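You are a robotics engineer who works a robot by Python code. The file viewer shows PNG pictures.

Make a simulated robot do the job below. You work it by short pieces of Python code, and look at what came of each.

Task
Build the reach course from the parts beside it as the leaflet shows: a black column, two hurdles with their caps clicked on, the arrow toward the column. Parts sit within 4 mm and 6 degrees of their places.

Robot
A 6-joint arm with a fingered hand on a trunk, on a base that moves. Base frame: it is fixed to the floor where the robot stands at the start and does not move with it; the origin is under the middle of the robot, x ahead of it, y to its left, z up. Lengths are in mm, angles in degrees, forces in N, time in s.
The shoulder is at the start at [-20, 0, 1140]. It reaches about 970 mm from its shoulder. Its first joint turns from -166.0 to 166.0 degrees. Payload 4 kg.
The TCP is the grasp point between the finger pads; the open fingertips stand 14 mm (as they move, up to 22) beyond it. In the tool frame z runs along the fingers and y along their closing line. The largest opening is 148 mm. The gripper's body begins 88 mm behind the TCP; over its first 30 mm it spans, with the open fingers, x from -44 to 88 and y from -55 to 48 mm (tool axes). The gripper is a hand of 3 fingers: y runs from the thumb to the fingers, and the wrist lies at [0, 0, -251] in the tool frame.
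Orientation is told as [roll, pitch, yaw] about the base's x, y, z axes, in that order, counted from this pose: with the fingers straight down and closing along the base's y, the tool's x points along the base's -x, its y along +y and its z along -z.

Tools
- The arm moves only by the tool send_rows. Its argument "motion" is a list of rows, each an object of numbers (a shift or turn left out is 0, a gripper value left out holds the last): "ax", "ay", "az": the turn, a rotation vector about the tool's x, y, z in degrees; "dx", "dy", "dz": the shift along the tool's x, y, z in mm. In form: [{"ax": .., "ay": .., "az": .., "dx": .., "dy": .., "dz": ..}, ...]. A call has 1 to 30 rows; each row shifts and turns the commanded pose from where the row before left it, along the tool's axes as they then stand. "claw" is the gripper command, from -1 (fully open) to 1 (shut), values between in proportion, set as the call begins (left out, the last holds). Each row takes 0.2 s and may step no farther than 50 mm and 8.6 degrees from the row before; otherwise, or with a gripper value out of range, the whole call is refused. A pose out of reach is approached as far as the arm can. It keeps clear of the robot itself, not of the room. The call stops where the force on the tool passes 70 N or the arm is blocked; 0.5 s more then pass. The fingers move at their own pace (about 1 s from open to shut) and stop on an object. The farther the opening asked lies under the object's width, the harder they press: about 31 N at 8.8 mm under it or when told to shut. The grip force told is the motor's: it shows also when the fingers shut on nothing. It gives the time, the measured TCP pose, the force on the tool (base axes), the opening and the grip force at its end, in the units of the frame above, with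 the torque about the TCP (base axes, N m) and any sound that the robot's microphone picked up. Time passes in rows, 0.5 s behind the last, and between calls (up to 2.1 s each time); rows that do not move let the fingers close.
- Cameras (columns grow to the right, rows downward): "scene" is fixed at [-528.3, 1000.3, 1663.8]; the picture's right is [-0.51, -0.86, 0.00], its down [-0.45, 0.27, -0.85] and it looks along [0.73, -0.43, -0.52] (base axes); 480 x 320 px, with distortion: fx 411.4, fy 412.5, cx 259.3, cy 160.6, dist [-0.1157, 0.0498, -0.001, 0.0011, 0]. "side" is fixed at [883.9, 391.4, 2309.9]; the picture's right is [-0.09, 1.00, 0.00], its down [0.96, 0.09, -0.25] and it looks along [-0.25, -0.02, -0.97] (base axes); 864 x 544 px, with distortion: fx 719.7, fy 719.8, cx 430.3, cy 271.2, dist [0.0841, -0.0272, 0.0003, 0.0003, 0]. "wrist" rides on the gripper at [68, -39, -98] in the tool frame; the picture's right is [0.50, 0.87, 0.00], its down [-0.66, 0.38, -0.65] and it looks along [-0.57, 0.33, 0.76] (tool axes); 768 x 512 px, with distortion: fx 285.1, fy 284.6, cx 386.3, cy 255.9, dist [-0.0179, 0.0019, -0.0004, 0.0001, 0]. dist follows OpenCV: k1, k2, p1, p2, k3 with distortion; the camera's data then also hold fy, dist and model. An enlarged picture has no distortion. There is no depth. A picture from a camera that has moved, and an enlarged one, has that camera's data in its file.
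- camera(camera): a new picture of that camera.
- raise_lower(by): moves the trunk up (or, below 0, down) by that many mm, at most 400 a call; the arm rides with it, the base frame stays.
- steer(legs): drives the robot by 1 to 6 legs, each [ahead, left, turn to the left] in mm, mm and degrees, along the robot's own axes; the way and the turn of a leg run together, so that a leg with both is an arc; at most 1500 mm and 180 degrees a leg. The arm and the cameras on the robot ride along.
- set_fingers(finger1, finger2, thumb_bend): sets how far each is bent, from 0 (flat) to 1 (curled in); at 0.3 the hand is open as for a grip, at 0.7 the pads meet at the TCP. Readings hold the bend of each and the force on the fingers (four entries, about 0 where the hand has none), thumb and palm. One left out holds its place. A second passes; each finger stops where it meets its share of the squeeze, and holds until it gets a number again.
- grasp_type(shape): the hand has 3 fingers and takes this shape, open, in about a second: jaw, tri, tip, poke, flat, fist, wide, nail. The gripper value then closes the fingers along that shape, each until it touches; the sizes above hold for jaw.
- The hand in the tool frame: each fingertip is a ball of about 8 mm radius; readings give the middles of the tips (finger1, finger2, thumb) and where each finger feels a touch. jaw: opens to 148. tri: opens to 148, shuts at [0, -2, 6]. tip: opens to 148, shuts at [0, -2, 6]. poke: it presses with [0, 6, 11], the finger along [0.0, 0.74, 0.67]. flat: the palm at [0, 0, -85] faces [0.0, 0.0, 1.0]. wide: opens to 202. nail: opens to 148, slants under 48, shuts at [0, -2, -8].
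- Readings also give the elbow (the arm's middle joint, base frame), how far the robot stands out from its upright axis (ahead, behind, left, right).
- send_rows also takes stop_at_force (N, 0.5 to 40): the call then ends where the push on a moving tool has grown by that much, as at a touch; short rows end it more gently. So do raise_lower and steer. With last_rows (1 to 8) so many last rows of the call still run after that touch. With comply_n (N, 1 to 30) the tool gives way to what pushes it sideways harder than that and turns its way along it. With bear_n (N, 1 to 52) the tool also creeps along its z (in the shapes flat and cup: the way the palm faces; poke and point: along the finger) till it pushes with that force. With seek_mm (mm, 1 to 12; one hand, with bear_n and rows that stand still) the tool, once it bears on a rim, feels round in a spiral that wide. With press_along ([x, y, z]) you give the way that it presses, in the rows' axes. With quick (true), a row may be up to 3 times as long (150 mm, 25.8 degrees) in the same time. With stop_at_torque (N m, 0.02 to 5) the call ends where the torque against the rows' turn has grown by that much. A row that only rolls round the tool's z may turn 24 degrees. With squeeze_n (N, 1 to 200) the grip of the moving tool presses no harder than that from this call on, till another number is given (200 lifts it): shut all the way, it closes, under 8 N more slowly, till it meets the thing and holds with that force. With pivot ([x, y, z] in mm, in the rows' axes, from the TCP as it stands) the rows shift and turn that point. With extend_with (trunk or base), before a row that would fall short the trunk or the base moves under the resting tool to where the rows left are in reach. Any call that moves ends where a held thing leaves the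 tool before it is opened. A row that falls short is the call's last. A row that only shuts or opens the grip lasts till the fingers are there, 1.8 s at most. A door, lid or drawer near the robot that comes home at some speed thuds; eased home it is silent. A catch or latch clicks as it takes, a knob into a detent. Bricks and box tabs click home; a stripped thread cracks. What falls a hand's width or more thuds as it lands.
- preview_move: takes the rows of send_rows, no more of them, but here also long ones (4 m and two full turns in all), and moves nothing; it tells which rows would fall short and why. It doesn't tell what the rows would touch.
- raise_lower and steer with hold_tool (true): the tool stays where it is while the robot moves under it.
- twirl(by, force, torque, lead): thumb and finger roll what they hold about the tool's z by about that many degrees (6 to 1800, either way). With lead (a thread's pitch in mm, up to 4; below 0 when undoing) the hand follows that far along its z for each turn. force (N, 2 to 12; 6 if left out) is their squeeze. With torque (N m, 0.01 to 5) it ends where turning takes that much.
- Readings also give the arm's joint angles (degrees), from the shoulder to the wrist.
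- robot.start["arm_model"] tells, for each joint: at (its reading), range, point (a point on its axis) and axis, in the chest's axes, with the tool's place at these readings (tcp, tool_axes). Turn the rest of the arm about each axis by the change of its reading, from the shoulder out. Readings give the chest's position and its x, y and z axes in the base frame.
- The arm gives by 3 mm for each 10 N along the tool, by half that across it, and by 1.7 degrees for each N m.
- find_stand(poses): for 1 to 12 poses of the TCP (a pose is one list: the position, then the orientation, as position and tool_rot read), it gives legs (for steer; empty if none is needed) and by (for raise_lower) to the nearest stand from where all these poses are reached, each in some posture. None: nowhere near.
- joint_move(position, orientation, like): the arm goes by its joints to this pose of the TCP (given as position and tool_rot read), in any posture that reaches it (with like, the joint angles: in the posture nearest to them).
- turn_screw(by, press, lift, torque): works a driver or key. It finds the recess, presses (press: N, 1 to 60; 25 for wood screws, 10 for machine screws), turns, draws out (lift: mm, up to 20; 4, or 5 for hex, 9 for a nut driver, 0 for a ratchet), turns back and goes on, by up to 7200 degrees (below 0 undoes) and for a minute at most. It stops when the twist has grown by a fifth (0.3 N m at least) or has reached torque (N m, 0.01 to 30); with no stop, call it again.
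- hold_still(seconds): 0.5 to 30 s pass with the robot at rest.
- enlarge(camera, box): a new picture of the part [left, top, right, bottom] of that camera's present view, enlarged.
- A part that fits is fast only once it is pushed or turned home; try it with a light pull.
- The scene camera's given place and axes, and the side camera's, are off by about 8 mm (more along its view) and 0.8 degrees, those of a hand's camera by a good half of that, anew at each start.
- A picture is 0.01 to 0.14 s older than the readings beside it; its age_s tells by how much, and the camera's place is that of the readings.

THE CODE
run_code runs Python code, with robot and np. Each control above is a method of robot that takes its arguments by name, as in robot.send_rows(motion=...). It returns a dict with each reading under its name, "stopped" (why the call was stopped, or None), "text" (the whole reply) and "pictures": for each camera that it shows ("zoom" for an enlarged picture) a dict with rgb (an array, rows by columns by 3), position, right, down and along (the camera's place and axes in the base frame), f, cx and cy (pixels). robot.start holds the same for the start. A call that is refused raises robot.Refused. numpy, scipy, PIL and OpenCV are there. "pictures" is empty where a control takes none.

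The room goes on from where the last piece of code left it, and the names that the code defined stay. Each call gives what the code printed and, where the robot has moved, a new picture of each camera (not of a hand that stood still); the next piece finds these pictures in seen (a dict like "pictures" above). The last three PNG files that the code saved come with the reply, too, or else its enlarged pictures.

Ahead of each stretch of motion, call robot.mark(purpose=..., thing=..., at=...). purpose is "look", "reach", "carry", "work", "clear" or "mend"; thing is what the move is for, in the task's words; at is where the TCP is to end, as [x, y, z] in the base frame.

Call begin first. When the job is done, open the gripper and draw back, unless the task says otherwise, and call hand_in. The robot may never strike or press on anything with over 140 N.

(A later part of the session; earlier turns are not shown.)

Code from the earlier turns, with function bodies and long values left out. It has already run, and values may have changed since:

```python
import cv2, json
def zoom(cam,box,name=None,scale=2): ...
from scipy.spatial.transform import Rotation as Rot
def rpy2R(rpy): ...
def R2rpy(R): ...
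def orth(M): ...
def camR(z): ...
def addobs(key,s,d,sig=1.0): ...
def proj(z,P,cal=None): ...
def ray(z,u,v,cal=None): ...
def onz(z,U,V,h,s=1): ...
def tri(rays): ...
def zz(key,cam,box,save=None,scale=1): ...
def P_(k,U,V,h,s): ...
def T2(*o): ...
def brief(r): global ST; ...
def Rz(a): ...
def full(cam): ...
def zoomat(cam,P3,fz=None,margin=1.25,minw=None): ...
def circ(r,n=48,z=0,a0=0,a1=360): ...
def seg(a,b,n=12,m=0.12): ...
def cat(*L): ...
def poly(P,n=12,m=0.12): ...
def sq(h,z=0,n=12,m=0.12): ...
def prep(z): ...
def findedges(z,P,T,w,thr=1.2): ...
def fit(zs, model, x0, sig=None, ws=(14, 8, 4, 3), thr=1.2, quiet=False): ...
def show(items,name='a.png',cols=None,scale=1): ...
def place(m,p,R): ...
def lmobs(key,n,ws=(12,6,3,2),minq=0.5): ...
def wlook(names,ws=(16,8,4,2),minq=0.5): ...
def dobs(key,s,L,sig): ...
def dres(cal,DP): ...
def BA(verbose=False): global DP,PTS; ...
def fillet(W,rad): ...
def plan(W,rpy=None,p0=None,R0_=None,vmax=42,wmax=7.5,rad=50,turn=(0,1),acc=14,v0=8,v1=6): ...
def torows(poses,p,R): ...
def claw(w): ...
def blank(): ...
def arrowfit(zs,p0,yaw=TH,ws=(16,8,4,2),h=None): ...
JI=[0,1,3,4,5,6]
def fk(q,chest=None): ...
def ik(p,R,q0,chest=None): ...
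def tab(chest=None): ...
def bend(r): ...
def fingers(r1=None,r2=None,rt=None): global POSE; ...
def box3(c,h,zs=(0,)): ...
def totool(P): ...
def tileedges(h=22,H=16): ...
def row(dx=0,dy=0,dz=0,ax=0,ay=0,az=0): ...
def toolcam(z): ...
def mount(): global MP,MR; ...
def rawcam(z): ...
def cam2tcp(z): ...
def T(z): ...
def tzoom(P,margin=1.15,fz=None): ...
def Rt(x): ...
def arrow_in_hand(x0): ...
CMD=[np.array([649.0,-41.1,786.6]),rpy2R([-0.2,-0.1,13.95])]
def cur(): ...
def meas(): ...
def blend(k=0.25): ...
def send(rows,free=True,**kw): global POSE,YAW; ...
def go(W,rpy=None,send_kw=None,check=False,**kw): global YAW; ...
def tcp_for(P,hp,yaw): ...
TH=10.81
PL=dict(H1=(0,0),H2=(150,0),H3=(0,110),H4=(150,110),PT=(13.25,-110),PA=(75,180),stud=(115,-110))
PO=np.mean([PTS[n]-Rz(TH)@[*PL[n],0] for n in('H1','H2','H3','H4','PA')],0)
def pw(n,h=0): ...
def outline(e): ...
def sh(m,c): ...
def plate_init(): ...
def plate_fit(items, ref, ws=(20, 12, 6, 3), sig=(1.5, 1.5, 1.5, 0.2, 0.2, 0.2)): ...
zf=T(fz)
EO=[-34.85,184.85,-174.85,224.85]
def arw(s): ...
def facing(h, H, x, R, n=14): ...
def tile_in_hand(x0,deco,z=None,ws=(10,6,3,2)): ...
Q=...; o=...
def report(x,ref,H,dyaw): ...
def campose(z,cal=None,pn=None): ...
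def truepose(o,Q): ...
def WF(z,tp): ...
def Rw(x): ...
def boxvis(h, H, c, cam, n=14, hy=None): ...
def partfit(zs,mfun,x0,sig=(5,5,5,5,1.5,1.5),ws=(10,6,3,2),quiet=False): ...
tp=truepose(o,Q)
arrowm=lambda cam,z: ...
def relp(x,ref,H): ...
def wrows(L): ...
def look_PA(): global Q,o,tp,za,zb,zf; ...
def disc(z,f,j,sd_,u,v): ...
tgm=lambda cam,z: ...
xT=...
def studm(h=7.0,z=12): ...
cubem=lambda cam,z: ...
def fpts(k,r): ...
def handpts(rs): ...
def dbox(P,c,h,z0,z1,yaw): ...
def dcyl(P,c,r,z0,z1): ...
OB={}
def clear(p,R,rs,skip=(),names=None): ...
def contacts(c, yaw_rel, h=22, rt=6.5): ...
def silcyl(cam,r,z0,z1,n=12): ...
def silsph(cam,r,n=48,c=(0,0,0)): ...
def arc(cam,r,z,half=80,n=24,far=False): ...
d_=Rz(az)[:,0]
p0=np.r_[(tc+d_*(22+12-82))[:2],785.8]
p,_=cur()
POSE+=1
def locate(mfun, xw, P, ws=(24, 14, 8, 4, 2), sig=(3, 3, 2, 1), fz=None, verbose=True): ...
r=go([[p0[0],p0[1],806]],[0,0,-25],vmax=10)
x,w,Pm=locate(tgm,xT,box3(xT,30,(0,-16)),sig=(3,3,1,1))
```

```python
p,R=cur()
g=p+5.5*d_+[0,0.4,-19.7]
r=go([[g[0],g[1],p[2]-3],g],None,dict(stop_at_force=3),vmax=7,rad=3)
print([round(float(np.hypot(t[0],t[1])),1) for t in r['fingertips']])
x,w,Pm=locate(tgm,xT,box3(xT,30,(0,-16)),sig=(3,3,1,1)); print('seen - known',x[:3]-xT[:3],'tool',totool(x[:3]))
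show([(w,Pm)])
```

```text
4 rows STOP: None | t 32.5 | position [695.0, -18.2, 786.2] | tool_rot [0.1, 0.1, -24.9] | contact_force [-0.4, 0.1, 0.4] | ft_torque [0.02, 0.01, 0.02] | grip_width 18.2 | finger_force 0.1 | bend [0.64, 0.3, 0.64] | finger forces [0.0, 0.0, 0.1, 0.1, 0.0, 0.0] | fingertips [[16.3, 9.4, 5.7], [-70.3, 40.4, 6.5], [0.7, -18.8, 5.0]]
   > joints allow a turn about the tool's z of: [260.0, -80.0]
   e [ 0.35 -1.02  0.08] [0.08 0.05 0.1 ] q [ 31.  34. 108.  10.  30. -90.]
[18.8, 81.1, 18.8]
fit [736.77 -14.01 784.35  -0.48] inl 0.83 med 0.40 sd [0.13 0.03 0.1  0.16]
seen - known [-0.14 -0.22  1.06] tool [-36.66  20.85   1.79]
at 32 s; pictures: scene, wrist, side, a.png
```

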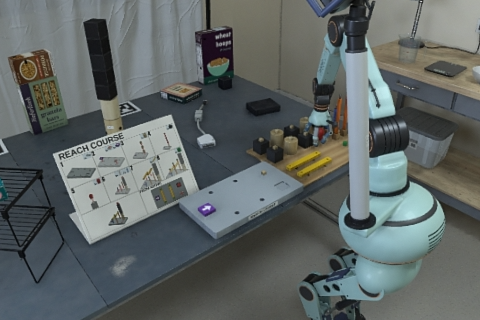

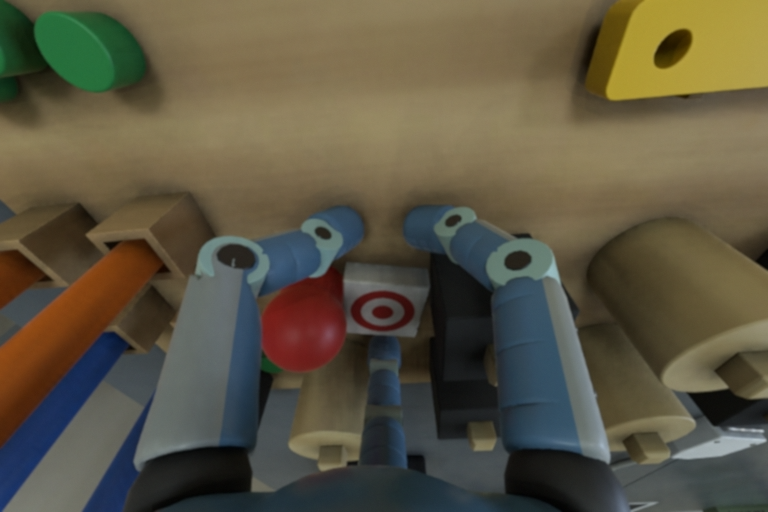

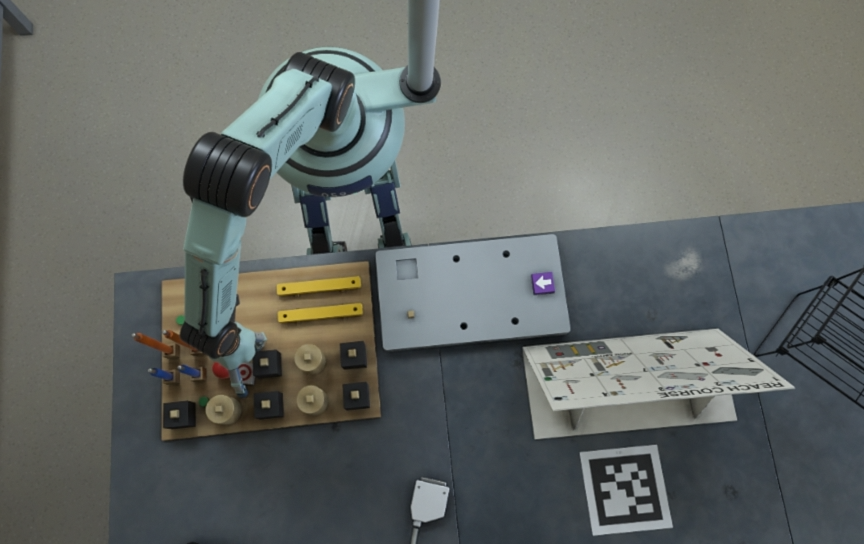

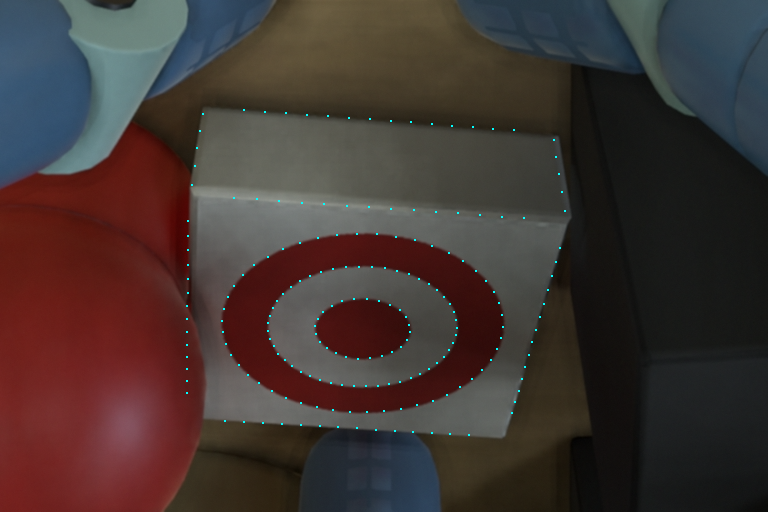

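```python
robot.mark(purpose='carry',thing='target tile',at=[465,302,803])
r=fingers(None,36,None)
p,R=cur()
r=go([p-26*Rz(4)[:,0]],None,vmax=5,v0=4,v1=4)
print([round(float(np.hypot(t[0],t[1])),1) for t in r['fingertips']])
```

```text
STOP: None | t 33.7 | position [696.2, -16.7, 787.2] | tool_rot [0.2, -0.1, -24.9] | contact_force [1.2, 0.5, 3.0] | ft_torque [0.02, -0.21, -0.01] | grip_width 18.2 | finger_force 1.8 | bend [0.64, 0.41, 0.64] | finger forces [0.1, 3.0, 0.0, 0.0, 0.1, 0.0] | fingertips [[16.3, 9.4, 5.7], [-51.8, 30.3, 11.1], [0.7, -18.8, 5.0]]
   > mean force: [0.15, 0.17, 0.74]
   > touch: [-, [-55.9, 32.0, 18.8], -]
   radii [18.8, 60.0, 18.8]
6 rows STOP: None | t 35.4 | position [670.0, -19.2, 787.3] | tool_rot [0.4, -0.6, -24.9] | contact_force [1.0, 0.1, 4.1] | ft_torque [0.05, -0.28, 0.03] | grip_width 18.2 | finger_force 2.0 | bend [0.64, 0.44, 0.64] | finger forces [0.0, 4.1, 0.1, 0.1, 0.1, 0.0] | fingertips [[16.3, 9.4, 5.7], [-46.9, 25.9, 10.4], [0.7, -18.8, 5.0]]
   > touch: [-, [-48.8, 29.1, 19.0], -]
   > joints allow a turn about the tool's z of: [260.0, -80.0]
   e [1.2  0.05 1.16] [ 0.03 -0.73  0.08] q [ 32.  32. 113.  12.  27. -93.]
[18.8, 53.6, 18.8]
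at 35 s; pictures: scene, wrist, side
```

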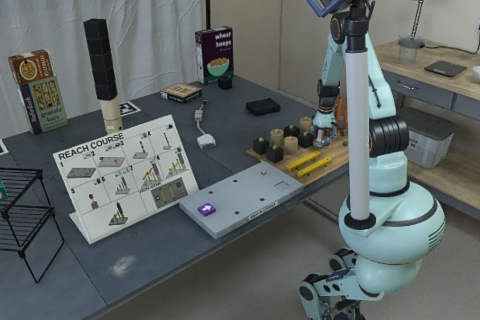

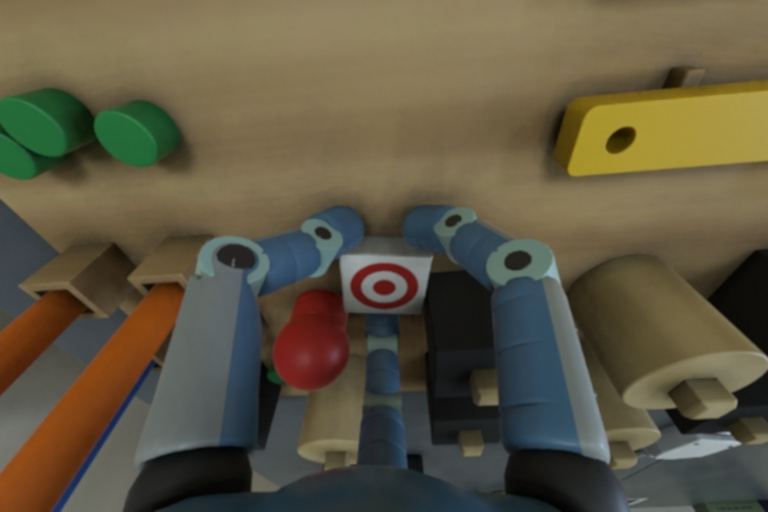

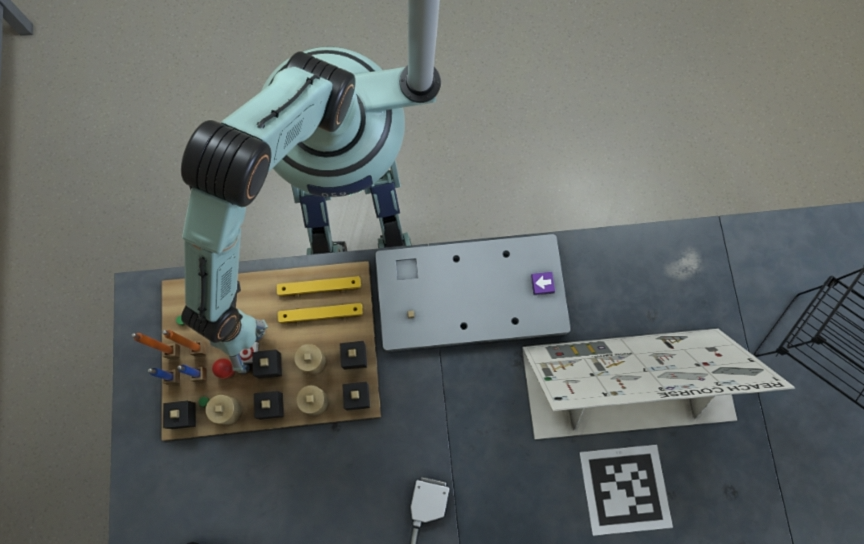

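```python
def inhand(mfun,x0,P,sig=(5,5,5,5,1.5,1.5),ws=(24,14,8,4,2),fz=None):
    # fit a held part in base axes as the commanded pose has them; returns pose, and its place in the tool
    p,R=cur(); z=tzoom((P-p)@R,1.15,fz); w=WF(z,(p,R))
    x,it=partfit([w],mfun,x0,sig,ws); print('   in tool',(x[:3]-p)@R,'yaw rel',x[3]-R2rpy(R)[2]); return x,it
p,R=cur(); c0=p+R@Rz(150)@[24.5,0,2.5]
x,it=inhand(tgm,[*c0,3,0,0],box3(c0,26,(0,-16)))
print('radial, lateral',Rz(150).T@totool(x[:3]))
show(it)
```

```text
fit [693.61 -16.47 782.52   2.93  -0.     0.58] inl 0.83 med 0.31 sd [0.1  0.02 0.1  0.14 0.14 0.1 ]
   in tool [-21.04  12.84   3.98] yaw rel 27.885938188960107
radial, lateral [24.64 -0.59  3.98]
at 35 s; pictures: a.png
```

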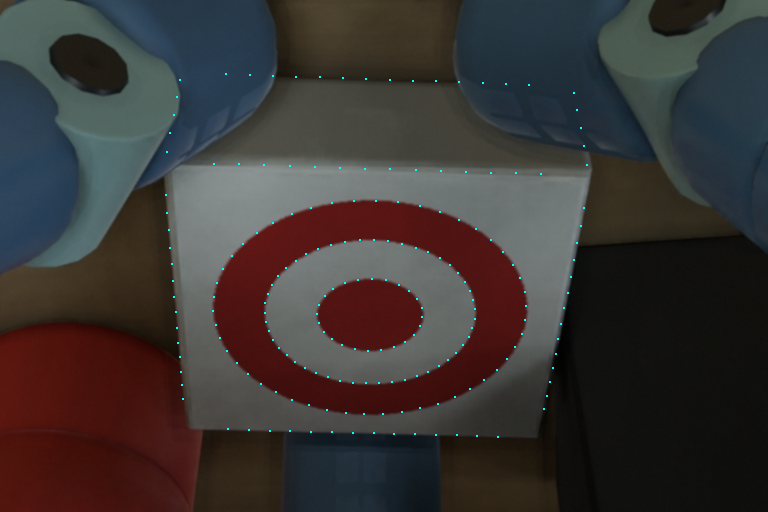

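```python
_,R=cur()
r=send([row(*(R.T@(-2*Rz(3)[:,0])))],squeeze_n=24)
r=fingers(None,36,None)
p,R=cur(); c0=p+R@Rz(150)@[19.5,0,2.5]
x,it=inhand(tgm,[*c0,4,0,0],box3(c0,26,(0,-16)))
print('radial, lateral',Rz(150).T@totool(x[:3]))
show(it)
```

```text
STOP: None | t 35.8 | position [669.4, -19.2, 787.4] | tool_rot [0.4, -0.6, -24.9] | contact_force [1.9, 0.9, 3.8] | ft_torque [0.06, -0.24, -0.02] | grip_width 18.2 | finger_force 1.7 | bend [0.64, 0.44, 0.64] | finger forces [0.0, 3.8, 0.0, 0.0, 0.0, 0.0] | fingertips [[16.3, 9.4, 5.7], [-46.9, 25.9, 10.4], [0.7, -18.8, 5.0]]
   > touch: [-, [-48.5, 29.7, 18.7], -]
   > joints allow a turn about the tool's z of: [260.0, -80.0]
   e [2.3  0.14 0.97] [ 0.03 -0.54  0.06] q [ 32.  31. 113.  12.  27. -93.]
STOP: None | t 36.8 | position [669.2, -19.1, 787.2] | tool_rot [0.3, -0.4, -24.9] | contact_force [1.4, -0.1, 3.4] | ft_torque [-0.01, -0.2, -0.02] | grip_width 18.6 | finger_force 2.2 | bend [0.64, 0.47, 0.65] | finger forces [0.4, 4.2, 0.0, 0.1, 0.4, 0.0] | fingertips [[16.3, 9.4, 5.7], [-43.7, 24.2, 9.7], [-0.4, -19.0, 7.0]]
   > mean force: [1.52, -0.04, 3.41]
   > touch: [-, [-43.5, 25.0, 17.8], [-6.1, -15.8, 7.0]]
   radii [18.8, 50.0, 19.0]
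fit [687.86 -16.81 783.2    4.26   0.05   0.17] inl 0.81 med 0.32 sd [0.11 0.02 0.1  0.16 0.15 0.11]
   in tool [-17.24  10.76   3.59] yaw rel 29.206434533564746
radial, lateral [20.31 -0.7   3.59]
at 37 s; pictures: scene, wrist, side, a.png
```

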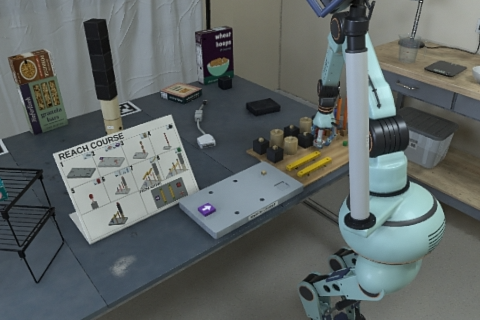

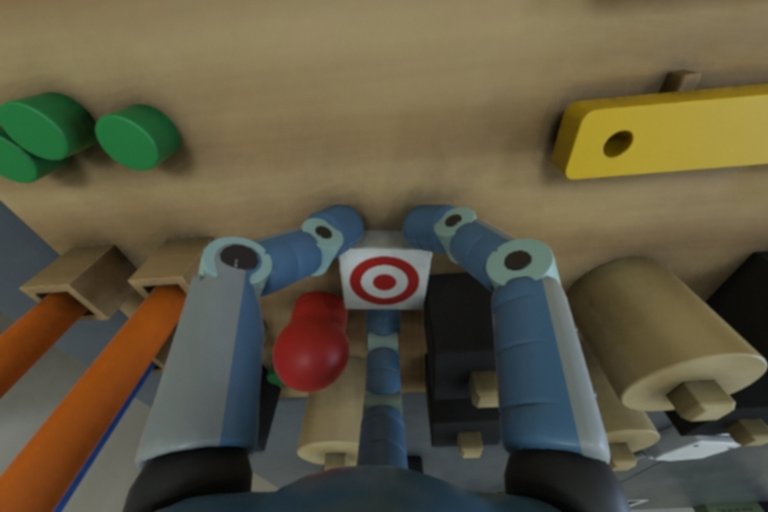

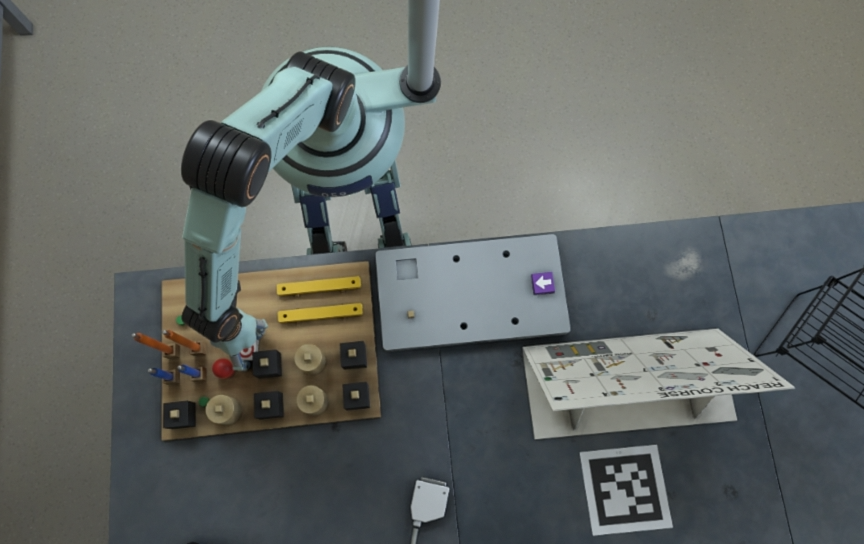

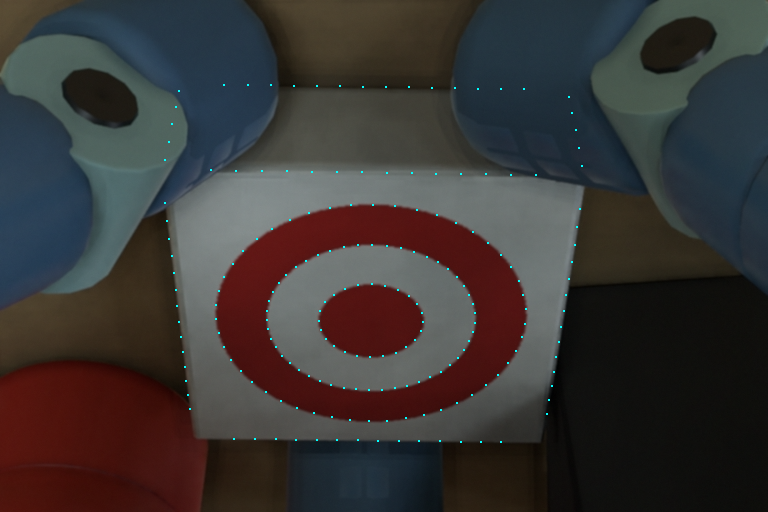

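```python
r=fingers(13,None,14)
p,R=cur(); c0=p+R@Rz(150)@[20,0,3]
x,it=inhand(tgm,[*c0,4,0,0],box3(c0,26,(0,-16)))
print('radial, lateral',Rz(150).T@totool(x[:3])); blank()
```

```text
STOP: None | t 38.0 | position [669.2, -18.9, 787.1] | tool_rot [0.3, -0.4, -24.9] | contact_force [2.5, 0.9, 3.7] | ft_torque [-0.01, -0.17, 0.01] | grip_width 13.6 | finger_force 2.5 | bend [0.67, 0.47, 0.62] | finger forces [0.8, 4.6, 0.0, 0.0, 0.0, 0.1] | fingertips [[12.3, 5.4, 6.1], [-43.2, 24.7, 10.4], [0.0, -19.7, 5.3]]
   > mean force: [0.37, -0.22, 3.68]
   > touch: [[6.0, 10.2, 7.1], [-44.3, 24.7, 16.6], -]
   radii [13.4, 49.8, 19.7]
fit [688.98 -14.9  783.93   0.99  -0.01   2.23] inl 0.89 med 0.30 sd [0.11 0.02 0.1  0.16 0.14 0.1 ]
   in tool [-17.45  12.97   2.87] yaw rel 25.929476996085725
radial, lateral [21.59 -2.51  2.87]
at 38 s; pictures: scene, wrist, side, a.png
```

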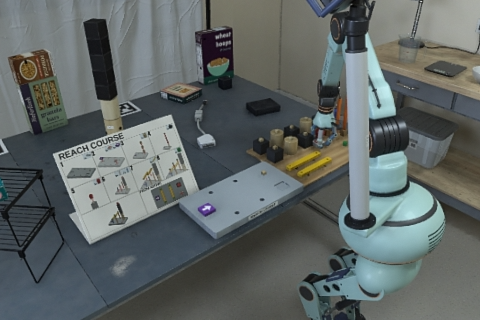

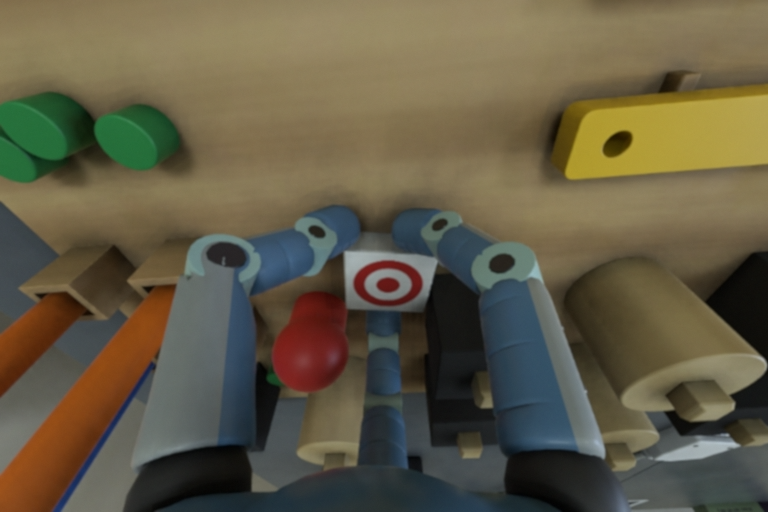

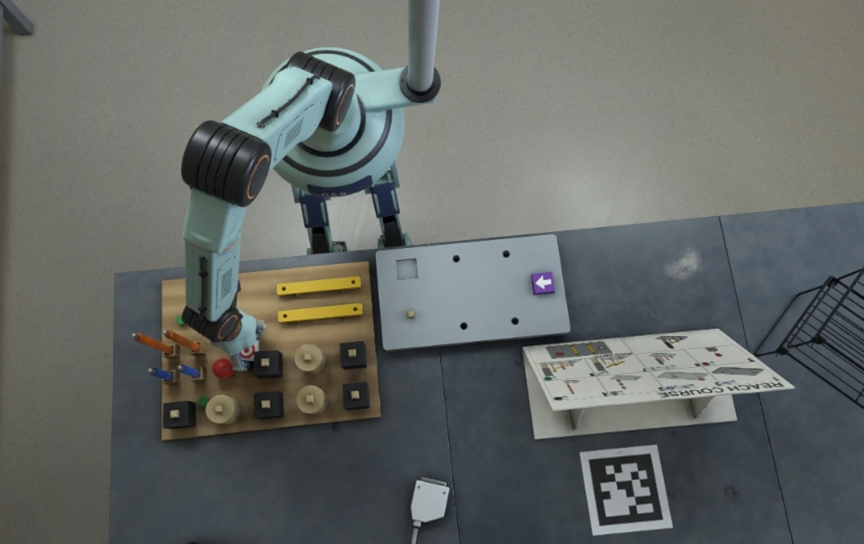

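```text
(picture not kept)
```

```python
ax_=np.array([-0.5,-0.866,0])
r=send([row(0,0,-0.2,*(1.25*ax_)),row(0,0,-0.2,*(1.25*ax_)),row(),row()],squeeze_n=16)
p,R=cur(); c0=p+R@Rz(150)@[20.5,-2,3.5]
x,it=inhand(tgm,[*c0,2,0,0],box3(c0,26,(0,-16)))
print('radial, lateral',Rz(150).T@totool(x[:3])); blank()
```

```text
STOP: None | t 39.0 | position [666.8, -17.7, 785.8] | tool_rot [1.3, -2.0, -25.0] | contact_force [0.4, 0.0, -0.5] | ft_torque [-0.01, 0.0, 0.0] | grip_width 6.7 | finger_force 4.0 | bend [0.68, 0.46, 0.67] | finger forces [0.3, 3.4, 0.0, 0.0, 3.2, 0.1] | fingertips [[9.8, 5.3, 5.8], [-44.6, 25.5, 10.0], [0.2, -14.7, 5.6]]
   > mean force: [0.02, -0.13, -0.42]
   > touch: [-, [-38.0, 24.1, 10.3], [-5.5, -11.9, 6.5]]
   > joints allow a turn about the tool's z of: [270.0, -70.0]
   e [-0.87  1.61 -1.27] [ 0.02  0.43 -0.03] q [ 32.  31. 115.  16.  24. -97.]
fit [689.27 -16.03 782.58   4.1    1.12  -0.05] inl 0.16 med 0.52 sd [0.22 0.05 0.21 0.29 0.34 0.22]
   in tool [-18.38  11.69   5.21] yaw rel 29.07586632745382
radial, lateral [21.76 -0.93  5.21]
at 39 s; pictures: scene, wrist, side, a.png
```

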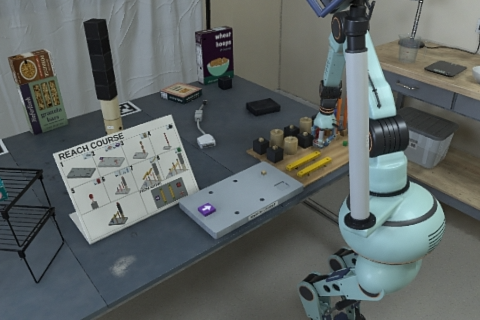

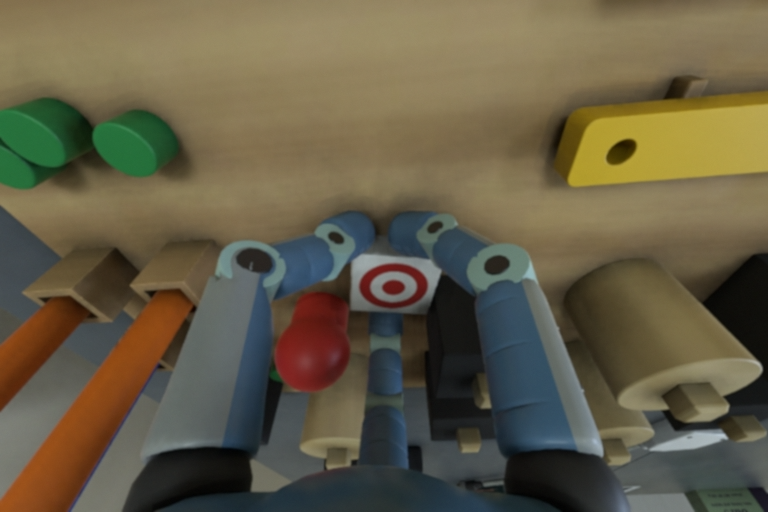

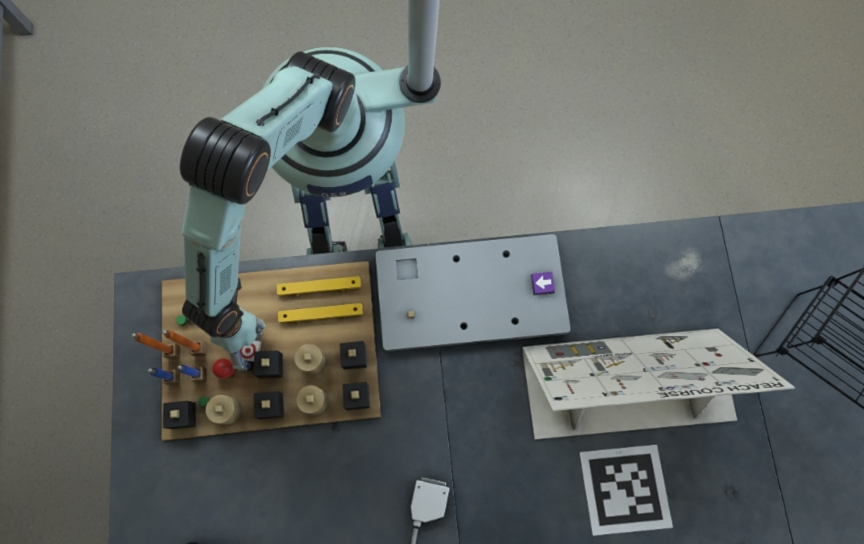

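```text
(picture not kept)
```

```python
r=fingers(None,40,None)
def tgt_init(z):
    # centre of the red rings in a picture
    im=z['rgb'].astype(float); red=(im[...,0]>1.8*im[...,1])&(im[...,0]>40)
    n,lab,st,ce=cv2.connectedComponentsWithStats(red.astype(np.uint8)); return [(st[i,4],ce[i]) for i in range(1,n) if st[i,4]>300]
p,R=cur(); c0=p+R@Rz(150)@[21,-3,4]
z=tzoom((box3(c0,28,(0,-16))-p)@R); print(tgt_init(z)); show([(z,None)])
```

```text
STOP: None | t 40.3 | position [666.9, -17.7, 785.8] | tool_rot [1.3, -2.1, -25.0] | contact_force [1.3, 0.1, -0.5] | ft_torque [-0.01, -0.01, 0.01] | grip_width 9.5 | finger_force 0.9 | bend [0.67, 0.46, 0.66] | finger forces [0.0, 1.0, 0.0, 0.0, 1.0, 0.1] | fingertips [[13.2, 7.6, 6.6], [-46.1, 25.4, 8.1], [-0.5, -14.4, 5.5]]
   > mean force: [-0.08, -0.15, -0.15]
   > touch: [-, [-38.6, 22.2, 8.2], [-6.1, -12.4, 5.9]]
   radii [15.2, 52.6, 14.4]
[(np.int32(26186), array([362.21, 338.77])), (np.int32(5394), array([362.32, 349.73])), (np.int32(23912), array([ 83.77, 443.81]))]
at 40 s; pictures: scene, wrist, side, a.png
```

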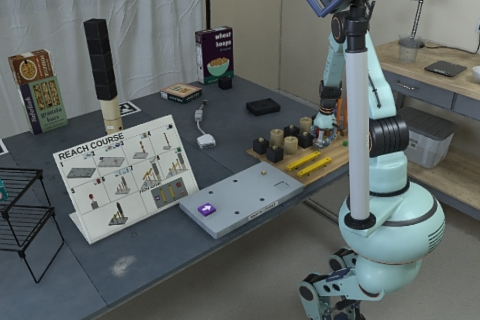

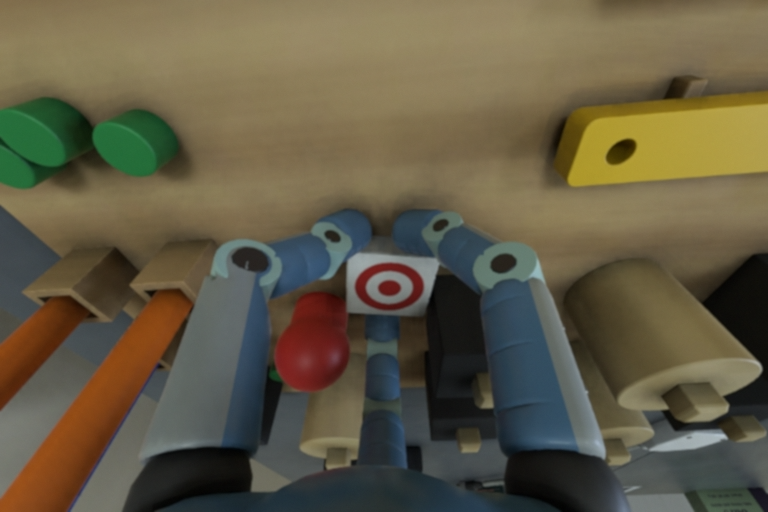

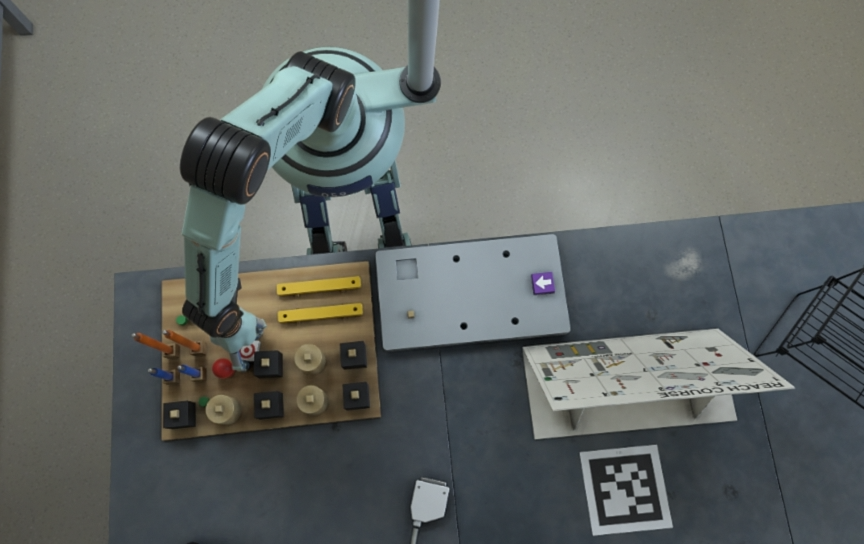

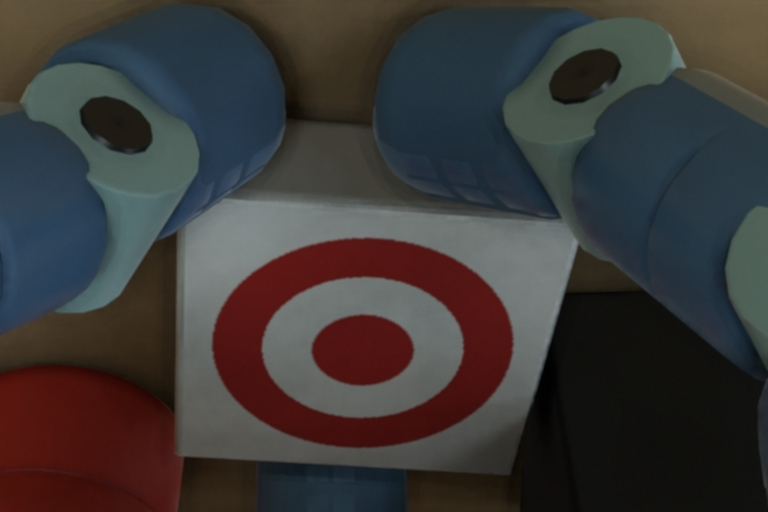

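```python
r=robot.hold_still(seconds=1.0); POSE+=1; brief(r); print([round(float(np.hypot(t[0],t[1])),1) for t in r['fingertips']])
```

```text
STOP: None | t 41.3 | position [666.9, -17.7, 785.8] | tool_rot [1.3, -2.1, -25.0] | contact_force [0.0, 0.4, -0.3] | ft_torque [-0.02, 0.02, 0.0] | grip_width 10.3 | finger_force 0.6 | bend [0.67, 0.46, 0.66] | finger forces [0.1, 0.5, 0.0, 0.0, 0.6, 0.0] | fingertips [[13.2, 7.6, 6.6], [-47.0, 24.7, 5.8], [0.0, -16.5, 6.4]]
   > mean force: [0.11, -0.02, 0.02]
   > touch: [-, [-39.3, 20.2, 6.8], [-7.2, -13.5, 4.9]]
[15.2, 53.1, 16.5]
at 41 s; pictures: scene, wrist, side
```

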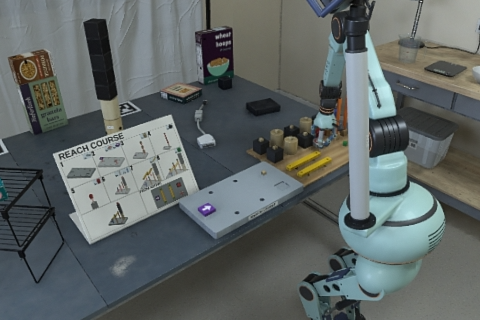

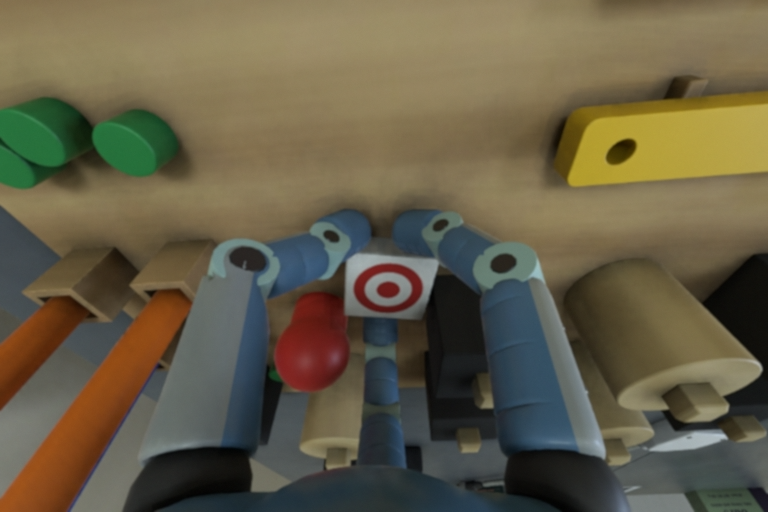

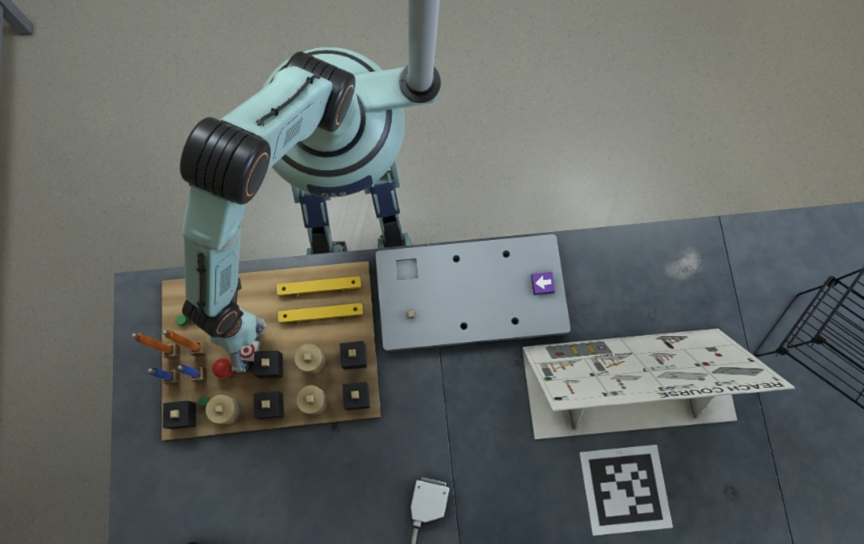

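```python
r=fingers(2,30,2)
def tgt_hand():
    p,R=cur(); c0=p+R@Rz(150)@[22,-2,4]
    z=tzoom((box3(c0,28,(0,-16))-p)@R); w=WF(z,(p,R))
    L=[l for l in tgt_init(z) if 2500<l[0]<9000]; u,v=min(L,key=lambda l:np.linalg.norm(l[1]-[384,300]))[1]
    c0=onz(w,u,v,c0[2]); a=R2rpy(R)
    x,it=partfit([w],lambda cam,z:cat(circ(17.6),circ(11.85),circ(5.95,24)),[*c0,a[2]+28,0,0],(5,5,3,.1,5,5),(12,8,4,2))
    x,it=partfit([w],tgm,x,(5,5,3,8,5,5),(20,12,6,3,2))
    print('in tool',totool(x[:3]),'radial, lateral',Rz(150).T@totool(x[:3]),'yaw rel',x[3]-a[2]); return x,it
x,it=tgt_hand(); show(it)
```

```text
STOP: None | t 42.2 | position [666.9, -17.7, 785.7] | tool_rot [1.3, -2.1, -25.0] | contact_force [-0.2, 0.5, 0.3] | ft_torque [0.0, 0.02, 0.0] | grip_width 0.2 | finger_force 10.7 | bend [0.71, 0.46, 0.7] | finger forces [7.8, 7.8, 0.0, 0.0, 6.0, 0.1] | fingertips [[5.8, 2.9, 3.7], [-42.3, 29.2, 6.5], [-0.8, -7.3, 6.8]]
   > mean force: [-0.04, -0.09, -0.19]
   > touch: [[2.1, 3.1, 4.9], [-37.5, 26.2, 5.8], [-1.1, -3.4, 6.4]]
   radii [6.5, 51.4, 7.3]
fit [690.91 -10.94 787.17   3.02   2.5   -4.89] inl 1.00 med 0.30 sd [0.18 0.03 0.15 0.1  0.19 0.18]
fit [690.86 -10.95 787.22   5.37   2.52  -4.79] inl 0.77 med 0.29 sd [0.14 0.03 0.12 0.22 0.16 0.12]
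in tool [-17.86  17.09   0.68] radial, lateral [24.02 -5.87  0.68] yaw rel 30.348230108302708
at 42 s; pictures: scene, wrist, side, a.png
```

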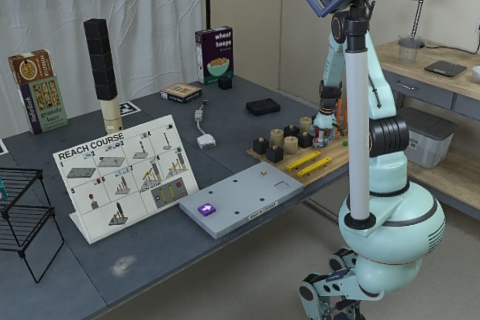

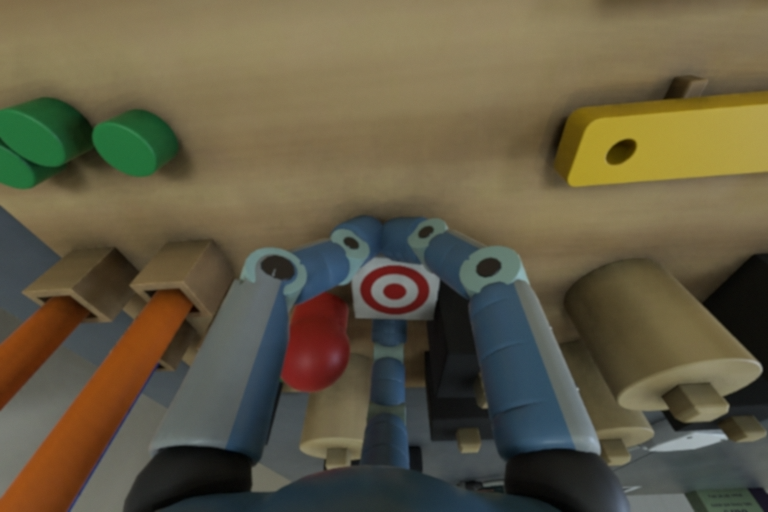

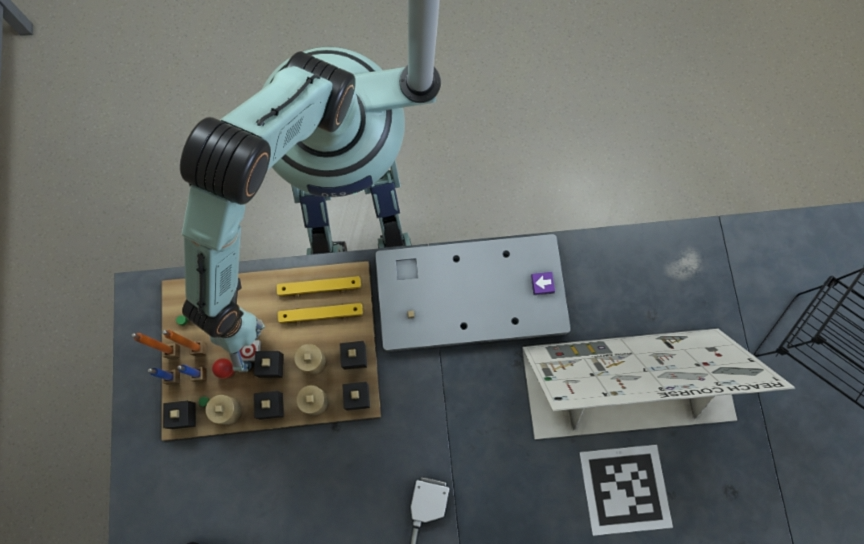

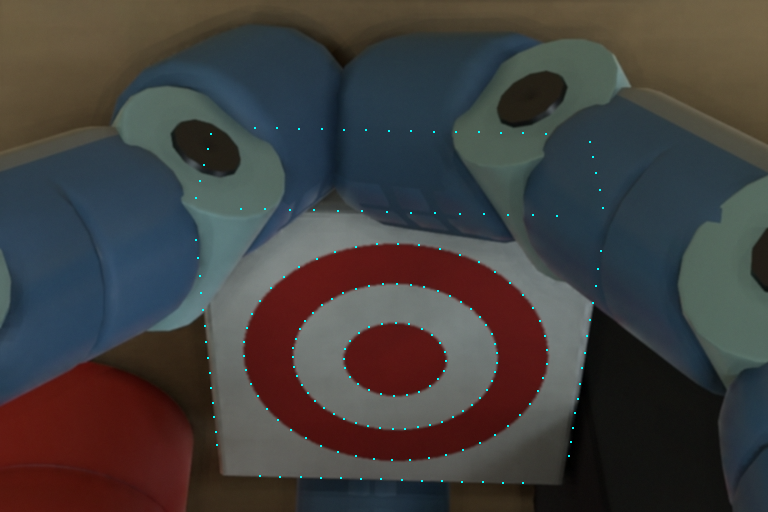

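```python
def heldpose(x):
    p,R=cur(); return (x[:3]-p)@R, R.T@Rw(x[3:])
def tcp_to(P,yaw,hp,hR,tilt=(0,0)):
    R=Rw([yaw,*tilt])@hR.T; return np.asarray(P)-R@hp,R2rpy(R)
def unwrap(a,ref): a=np.array(a,float); a[2]+=360*np.round((ref-a[2])/360); return a
hp,hR=heldpose(x)
g,a=tcp_to(pw('PT',16+9),TH,hp,hR); print(g,a)
p,_=cur()
robot.mark(purpose='carry',thing='target tile',at=[round(g[0]),round(g[1]),804])
r=go([p+[-9,-4,9],p+[-22,-2,62],[g[0]+15,g[1]-12,860],g],a,check=True,turn=(0.15,0.85),rad=[6,35,35],v0=5)
```

```text
[462.63 295.64 814.75] [ -2.88   0.98 -19.49]
preview: every row is in reach
13 rows STOP: None | t 45.2 | position [460.8, 295.2, 813.6] | tool_rot [-3.2, 1.2, -19.7] | contact_force [-0.3, 0.3, -0.8] | ft_torque [0.01, 0.01, 0.01] | grip_width 0.2 | finger_force 6.9 | bend [0.71, 0.46, 0.7] | finger forces [0.0, 6.8, 0.0, 0.0, 6.8, 0.0] | fingertips [[7.4, 2.9, 3.9], [-42.3, 29.2, 6.5], [-0.8, -7.3, 6.8]]
   > touch: [-, [-38.1, 26.3, 6.1], [-1.6, -3.1, 6.5]]
   > joints allow a turn about the tool's z of: [190.0, -150.0]
   e [-1.83 -0.44 -1.15] [-0.23  0.32 -0.21] q [-24.  15. 142. -16.  17. -17.]
at 45 s; pictures: scene, wrist, side
```

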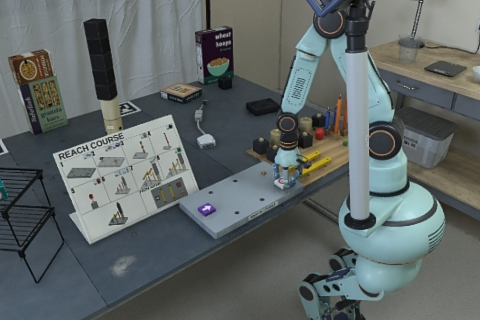

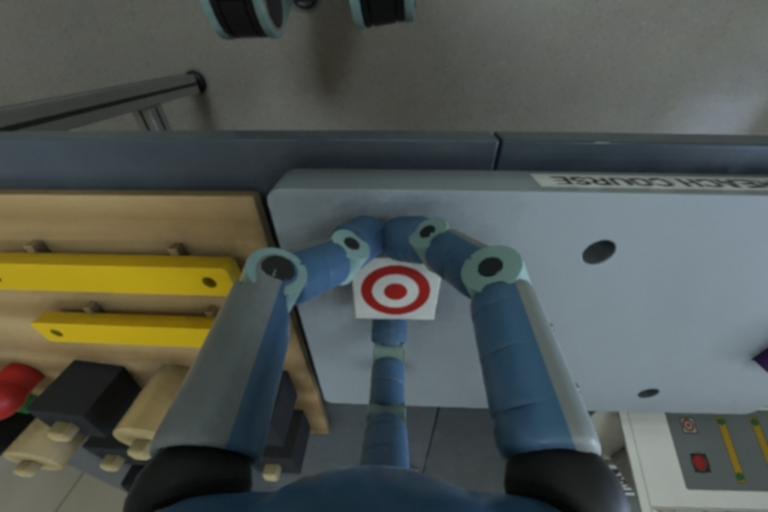

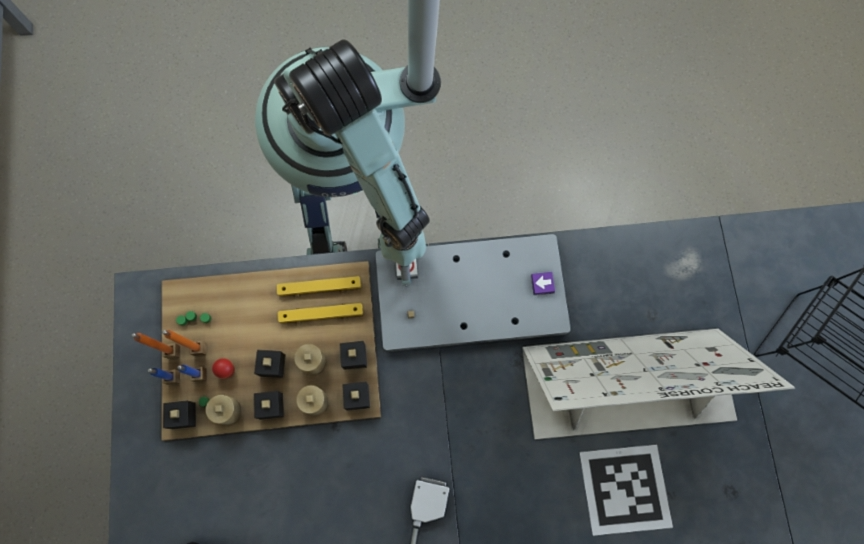

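```python
def hole(n): return sh(circ(8.08),PL[n])
def look_plate(ref,holes,edges,ws=(24,14,8,4,3),extra=()):
    global o,Q,tp,zf
    o,Q=plate_init(); fz=full('wrist'); zf=T(fz); items=[]
    for n in holes: items.append((tzoom(place(hole(n),o,Q)[0],2,fz),hole(n)))
    for m_ in extra: items.append((tzoom(place(m_,o,Q)[0],1.3,fz),m_))
    if edges: items.append((zf,cat(*edges)))
    o,Q=plate_fit(items,ref,ws); tp=truepose(o,Q); print('true tcp',tp[0],R2rpy(tp[1]),'cmd',CMD[0])
    return fz,[(z,place(m_,o,Q)[0]) for z,m_ in items]
def look_PT():
    global x,it,itp
    fz,itp=look_plate('PT',['H1','H2'],[seg((EO[1],-160,0),(EO[1],60,0),30)],extra=[cat(seg((EO[0],-160,0),(EO[0],-40,0),30),seg((-25,EO[2],0),(10,EO[2],0),10))])
    c0=tp[0]+tp[1]@hp; Rr=tp[1]@hR; e=Rot.from_matrix(Rr@Rz(-TH)).as_rotvec(degrees=True)
    w=WF(tzoom((box3(c0,28,(0,-16))-tp[0])@tp[1],1.1,fz),tp)
    zs=[w,zoomat('side',box3(c0,30)),zoomat('scene',box3(c0,30))]
    x,it=partfit(zs,tgm,[*c0,TH+e[2],e[0],e[1]],(3,3,3,3,4,4),(14,8,4,2)); return relp(x,'PT',16)
rr=look_PT()
pk=place(sh(sq(22.8),PL['PT']),PO,Rz(TH))[0]
show([(z,np.vstack([P,pk])) for z,P in it]+itp[2:3])
```

```text
fit [-2.43  1.3  -1.27 -0.42 -0.02 -0.39] inl 0.56 med 0.18 sd [0.11 0.08 0.14 0.13 0.09 0.1 ]
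true tcp [459.4  295.41 813.44] [ -3.39   1.03 -19.93] cmd [462.17 295.53 814.46]
fit [482.04 305.74 811.25  10.28  -1.24   0.22] inl 0.57 med 0.57 sd [0.06 0.02 0.07 0.18 0.16 0.11]
bottom rel (u,v,z) [-3.15  0.25  7.35] yaw -0.5332498583370899 tilt [-1.24  0.22]
at 45 s; pictures: a.png
```

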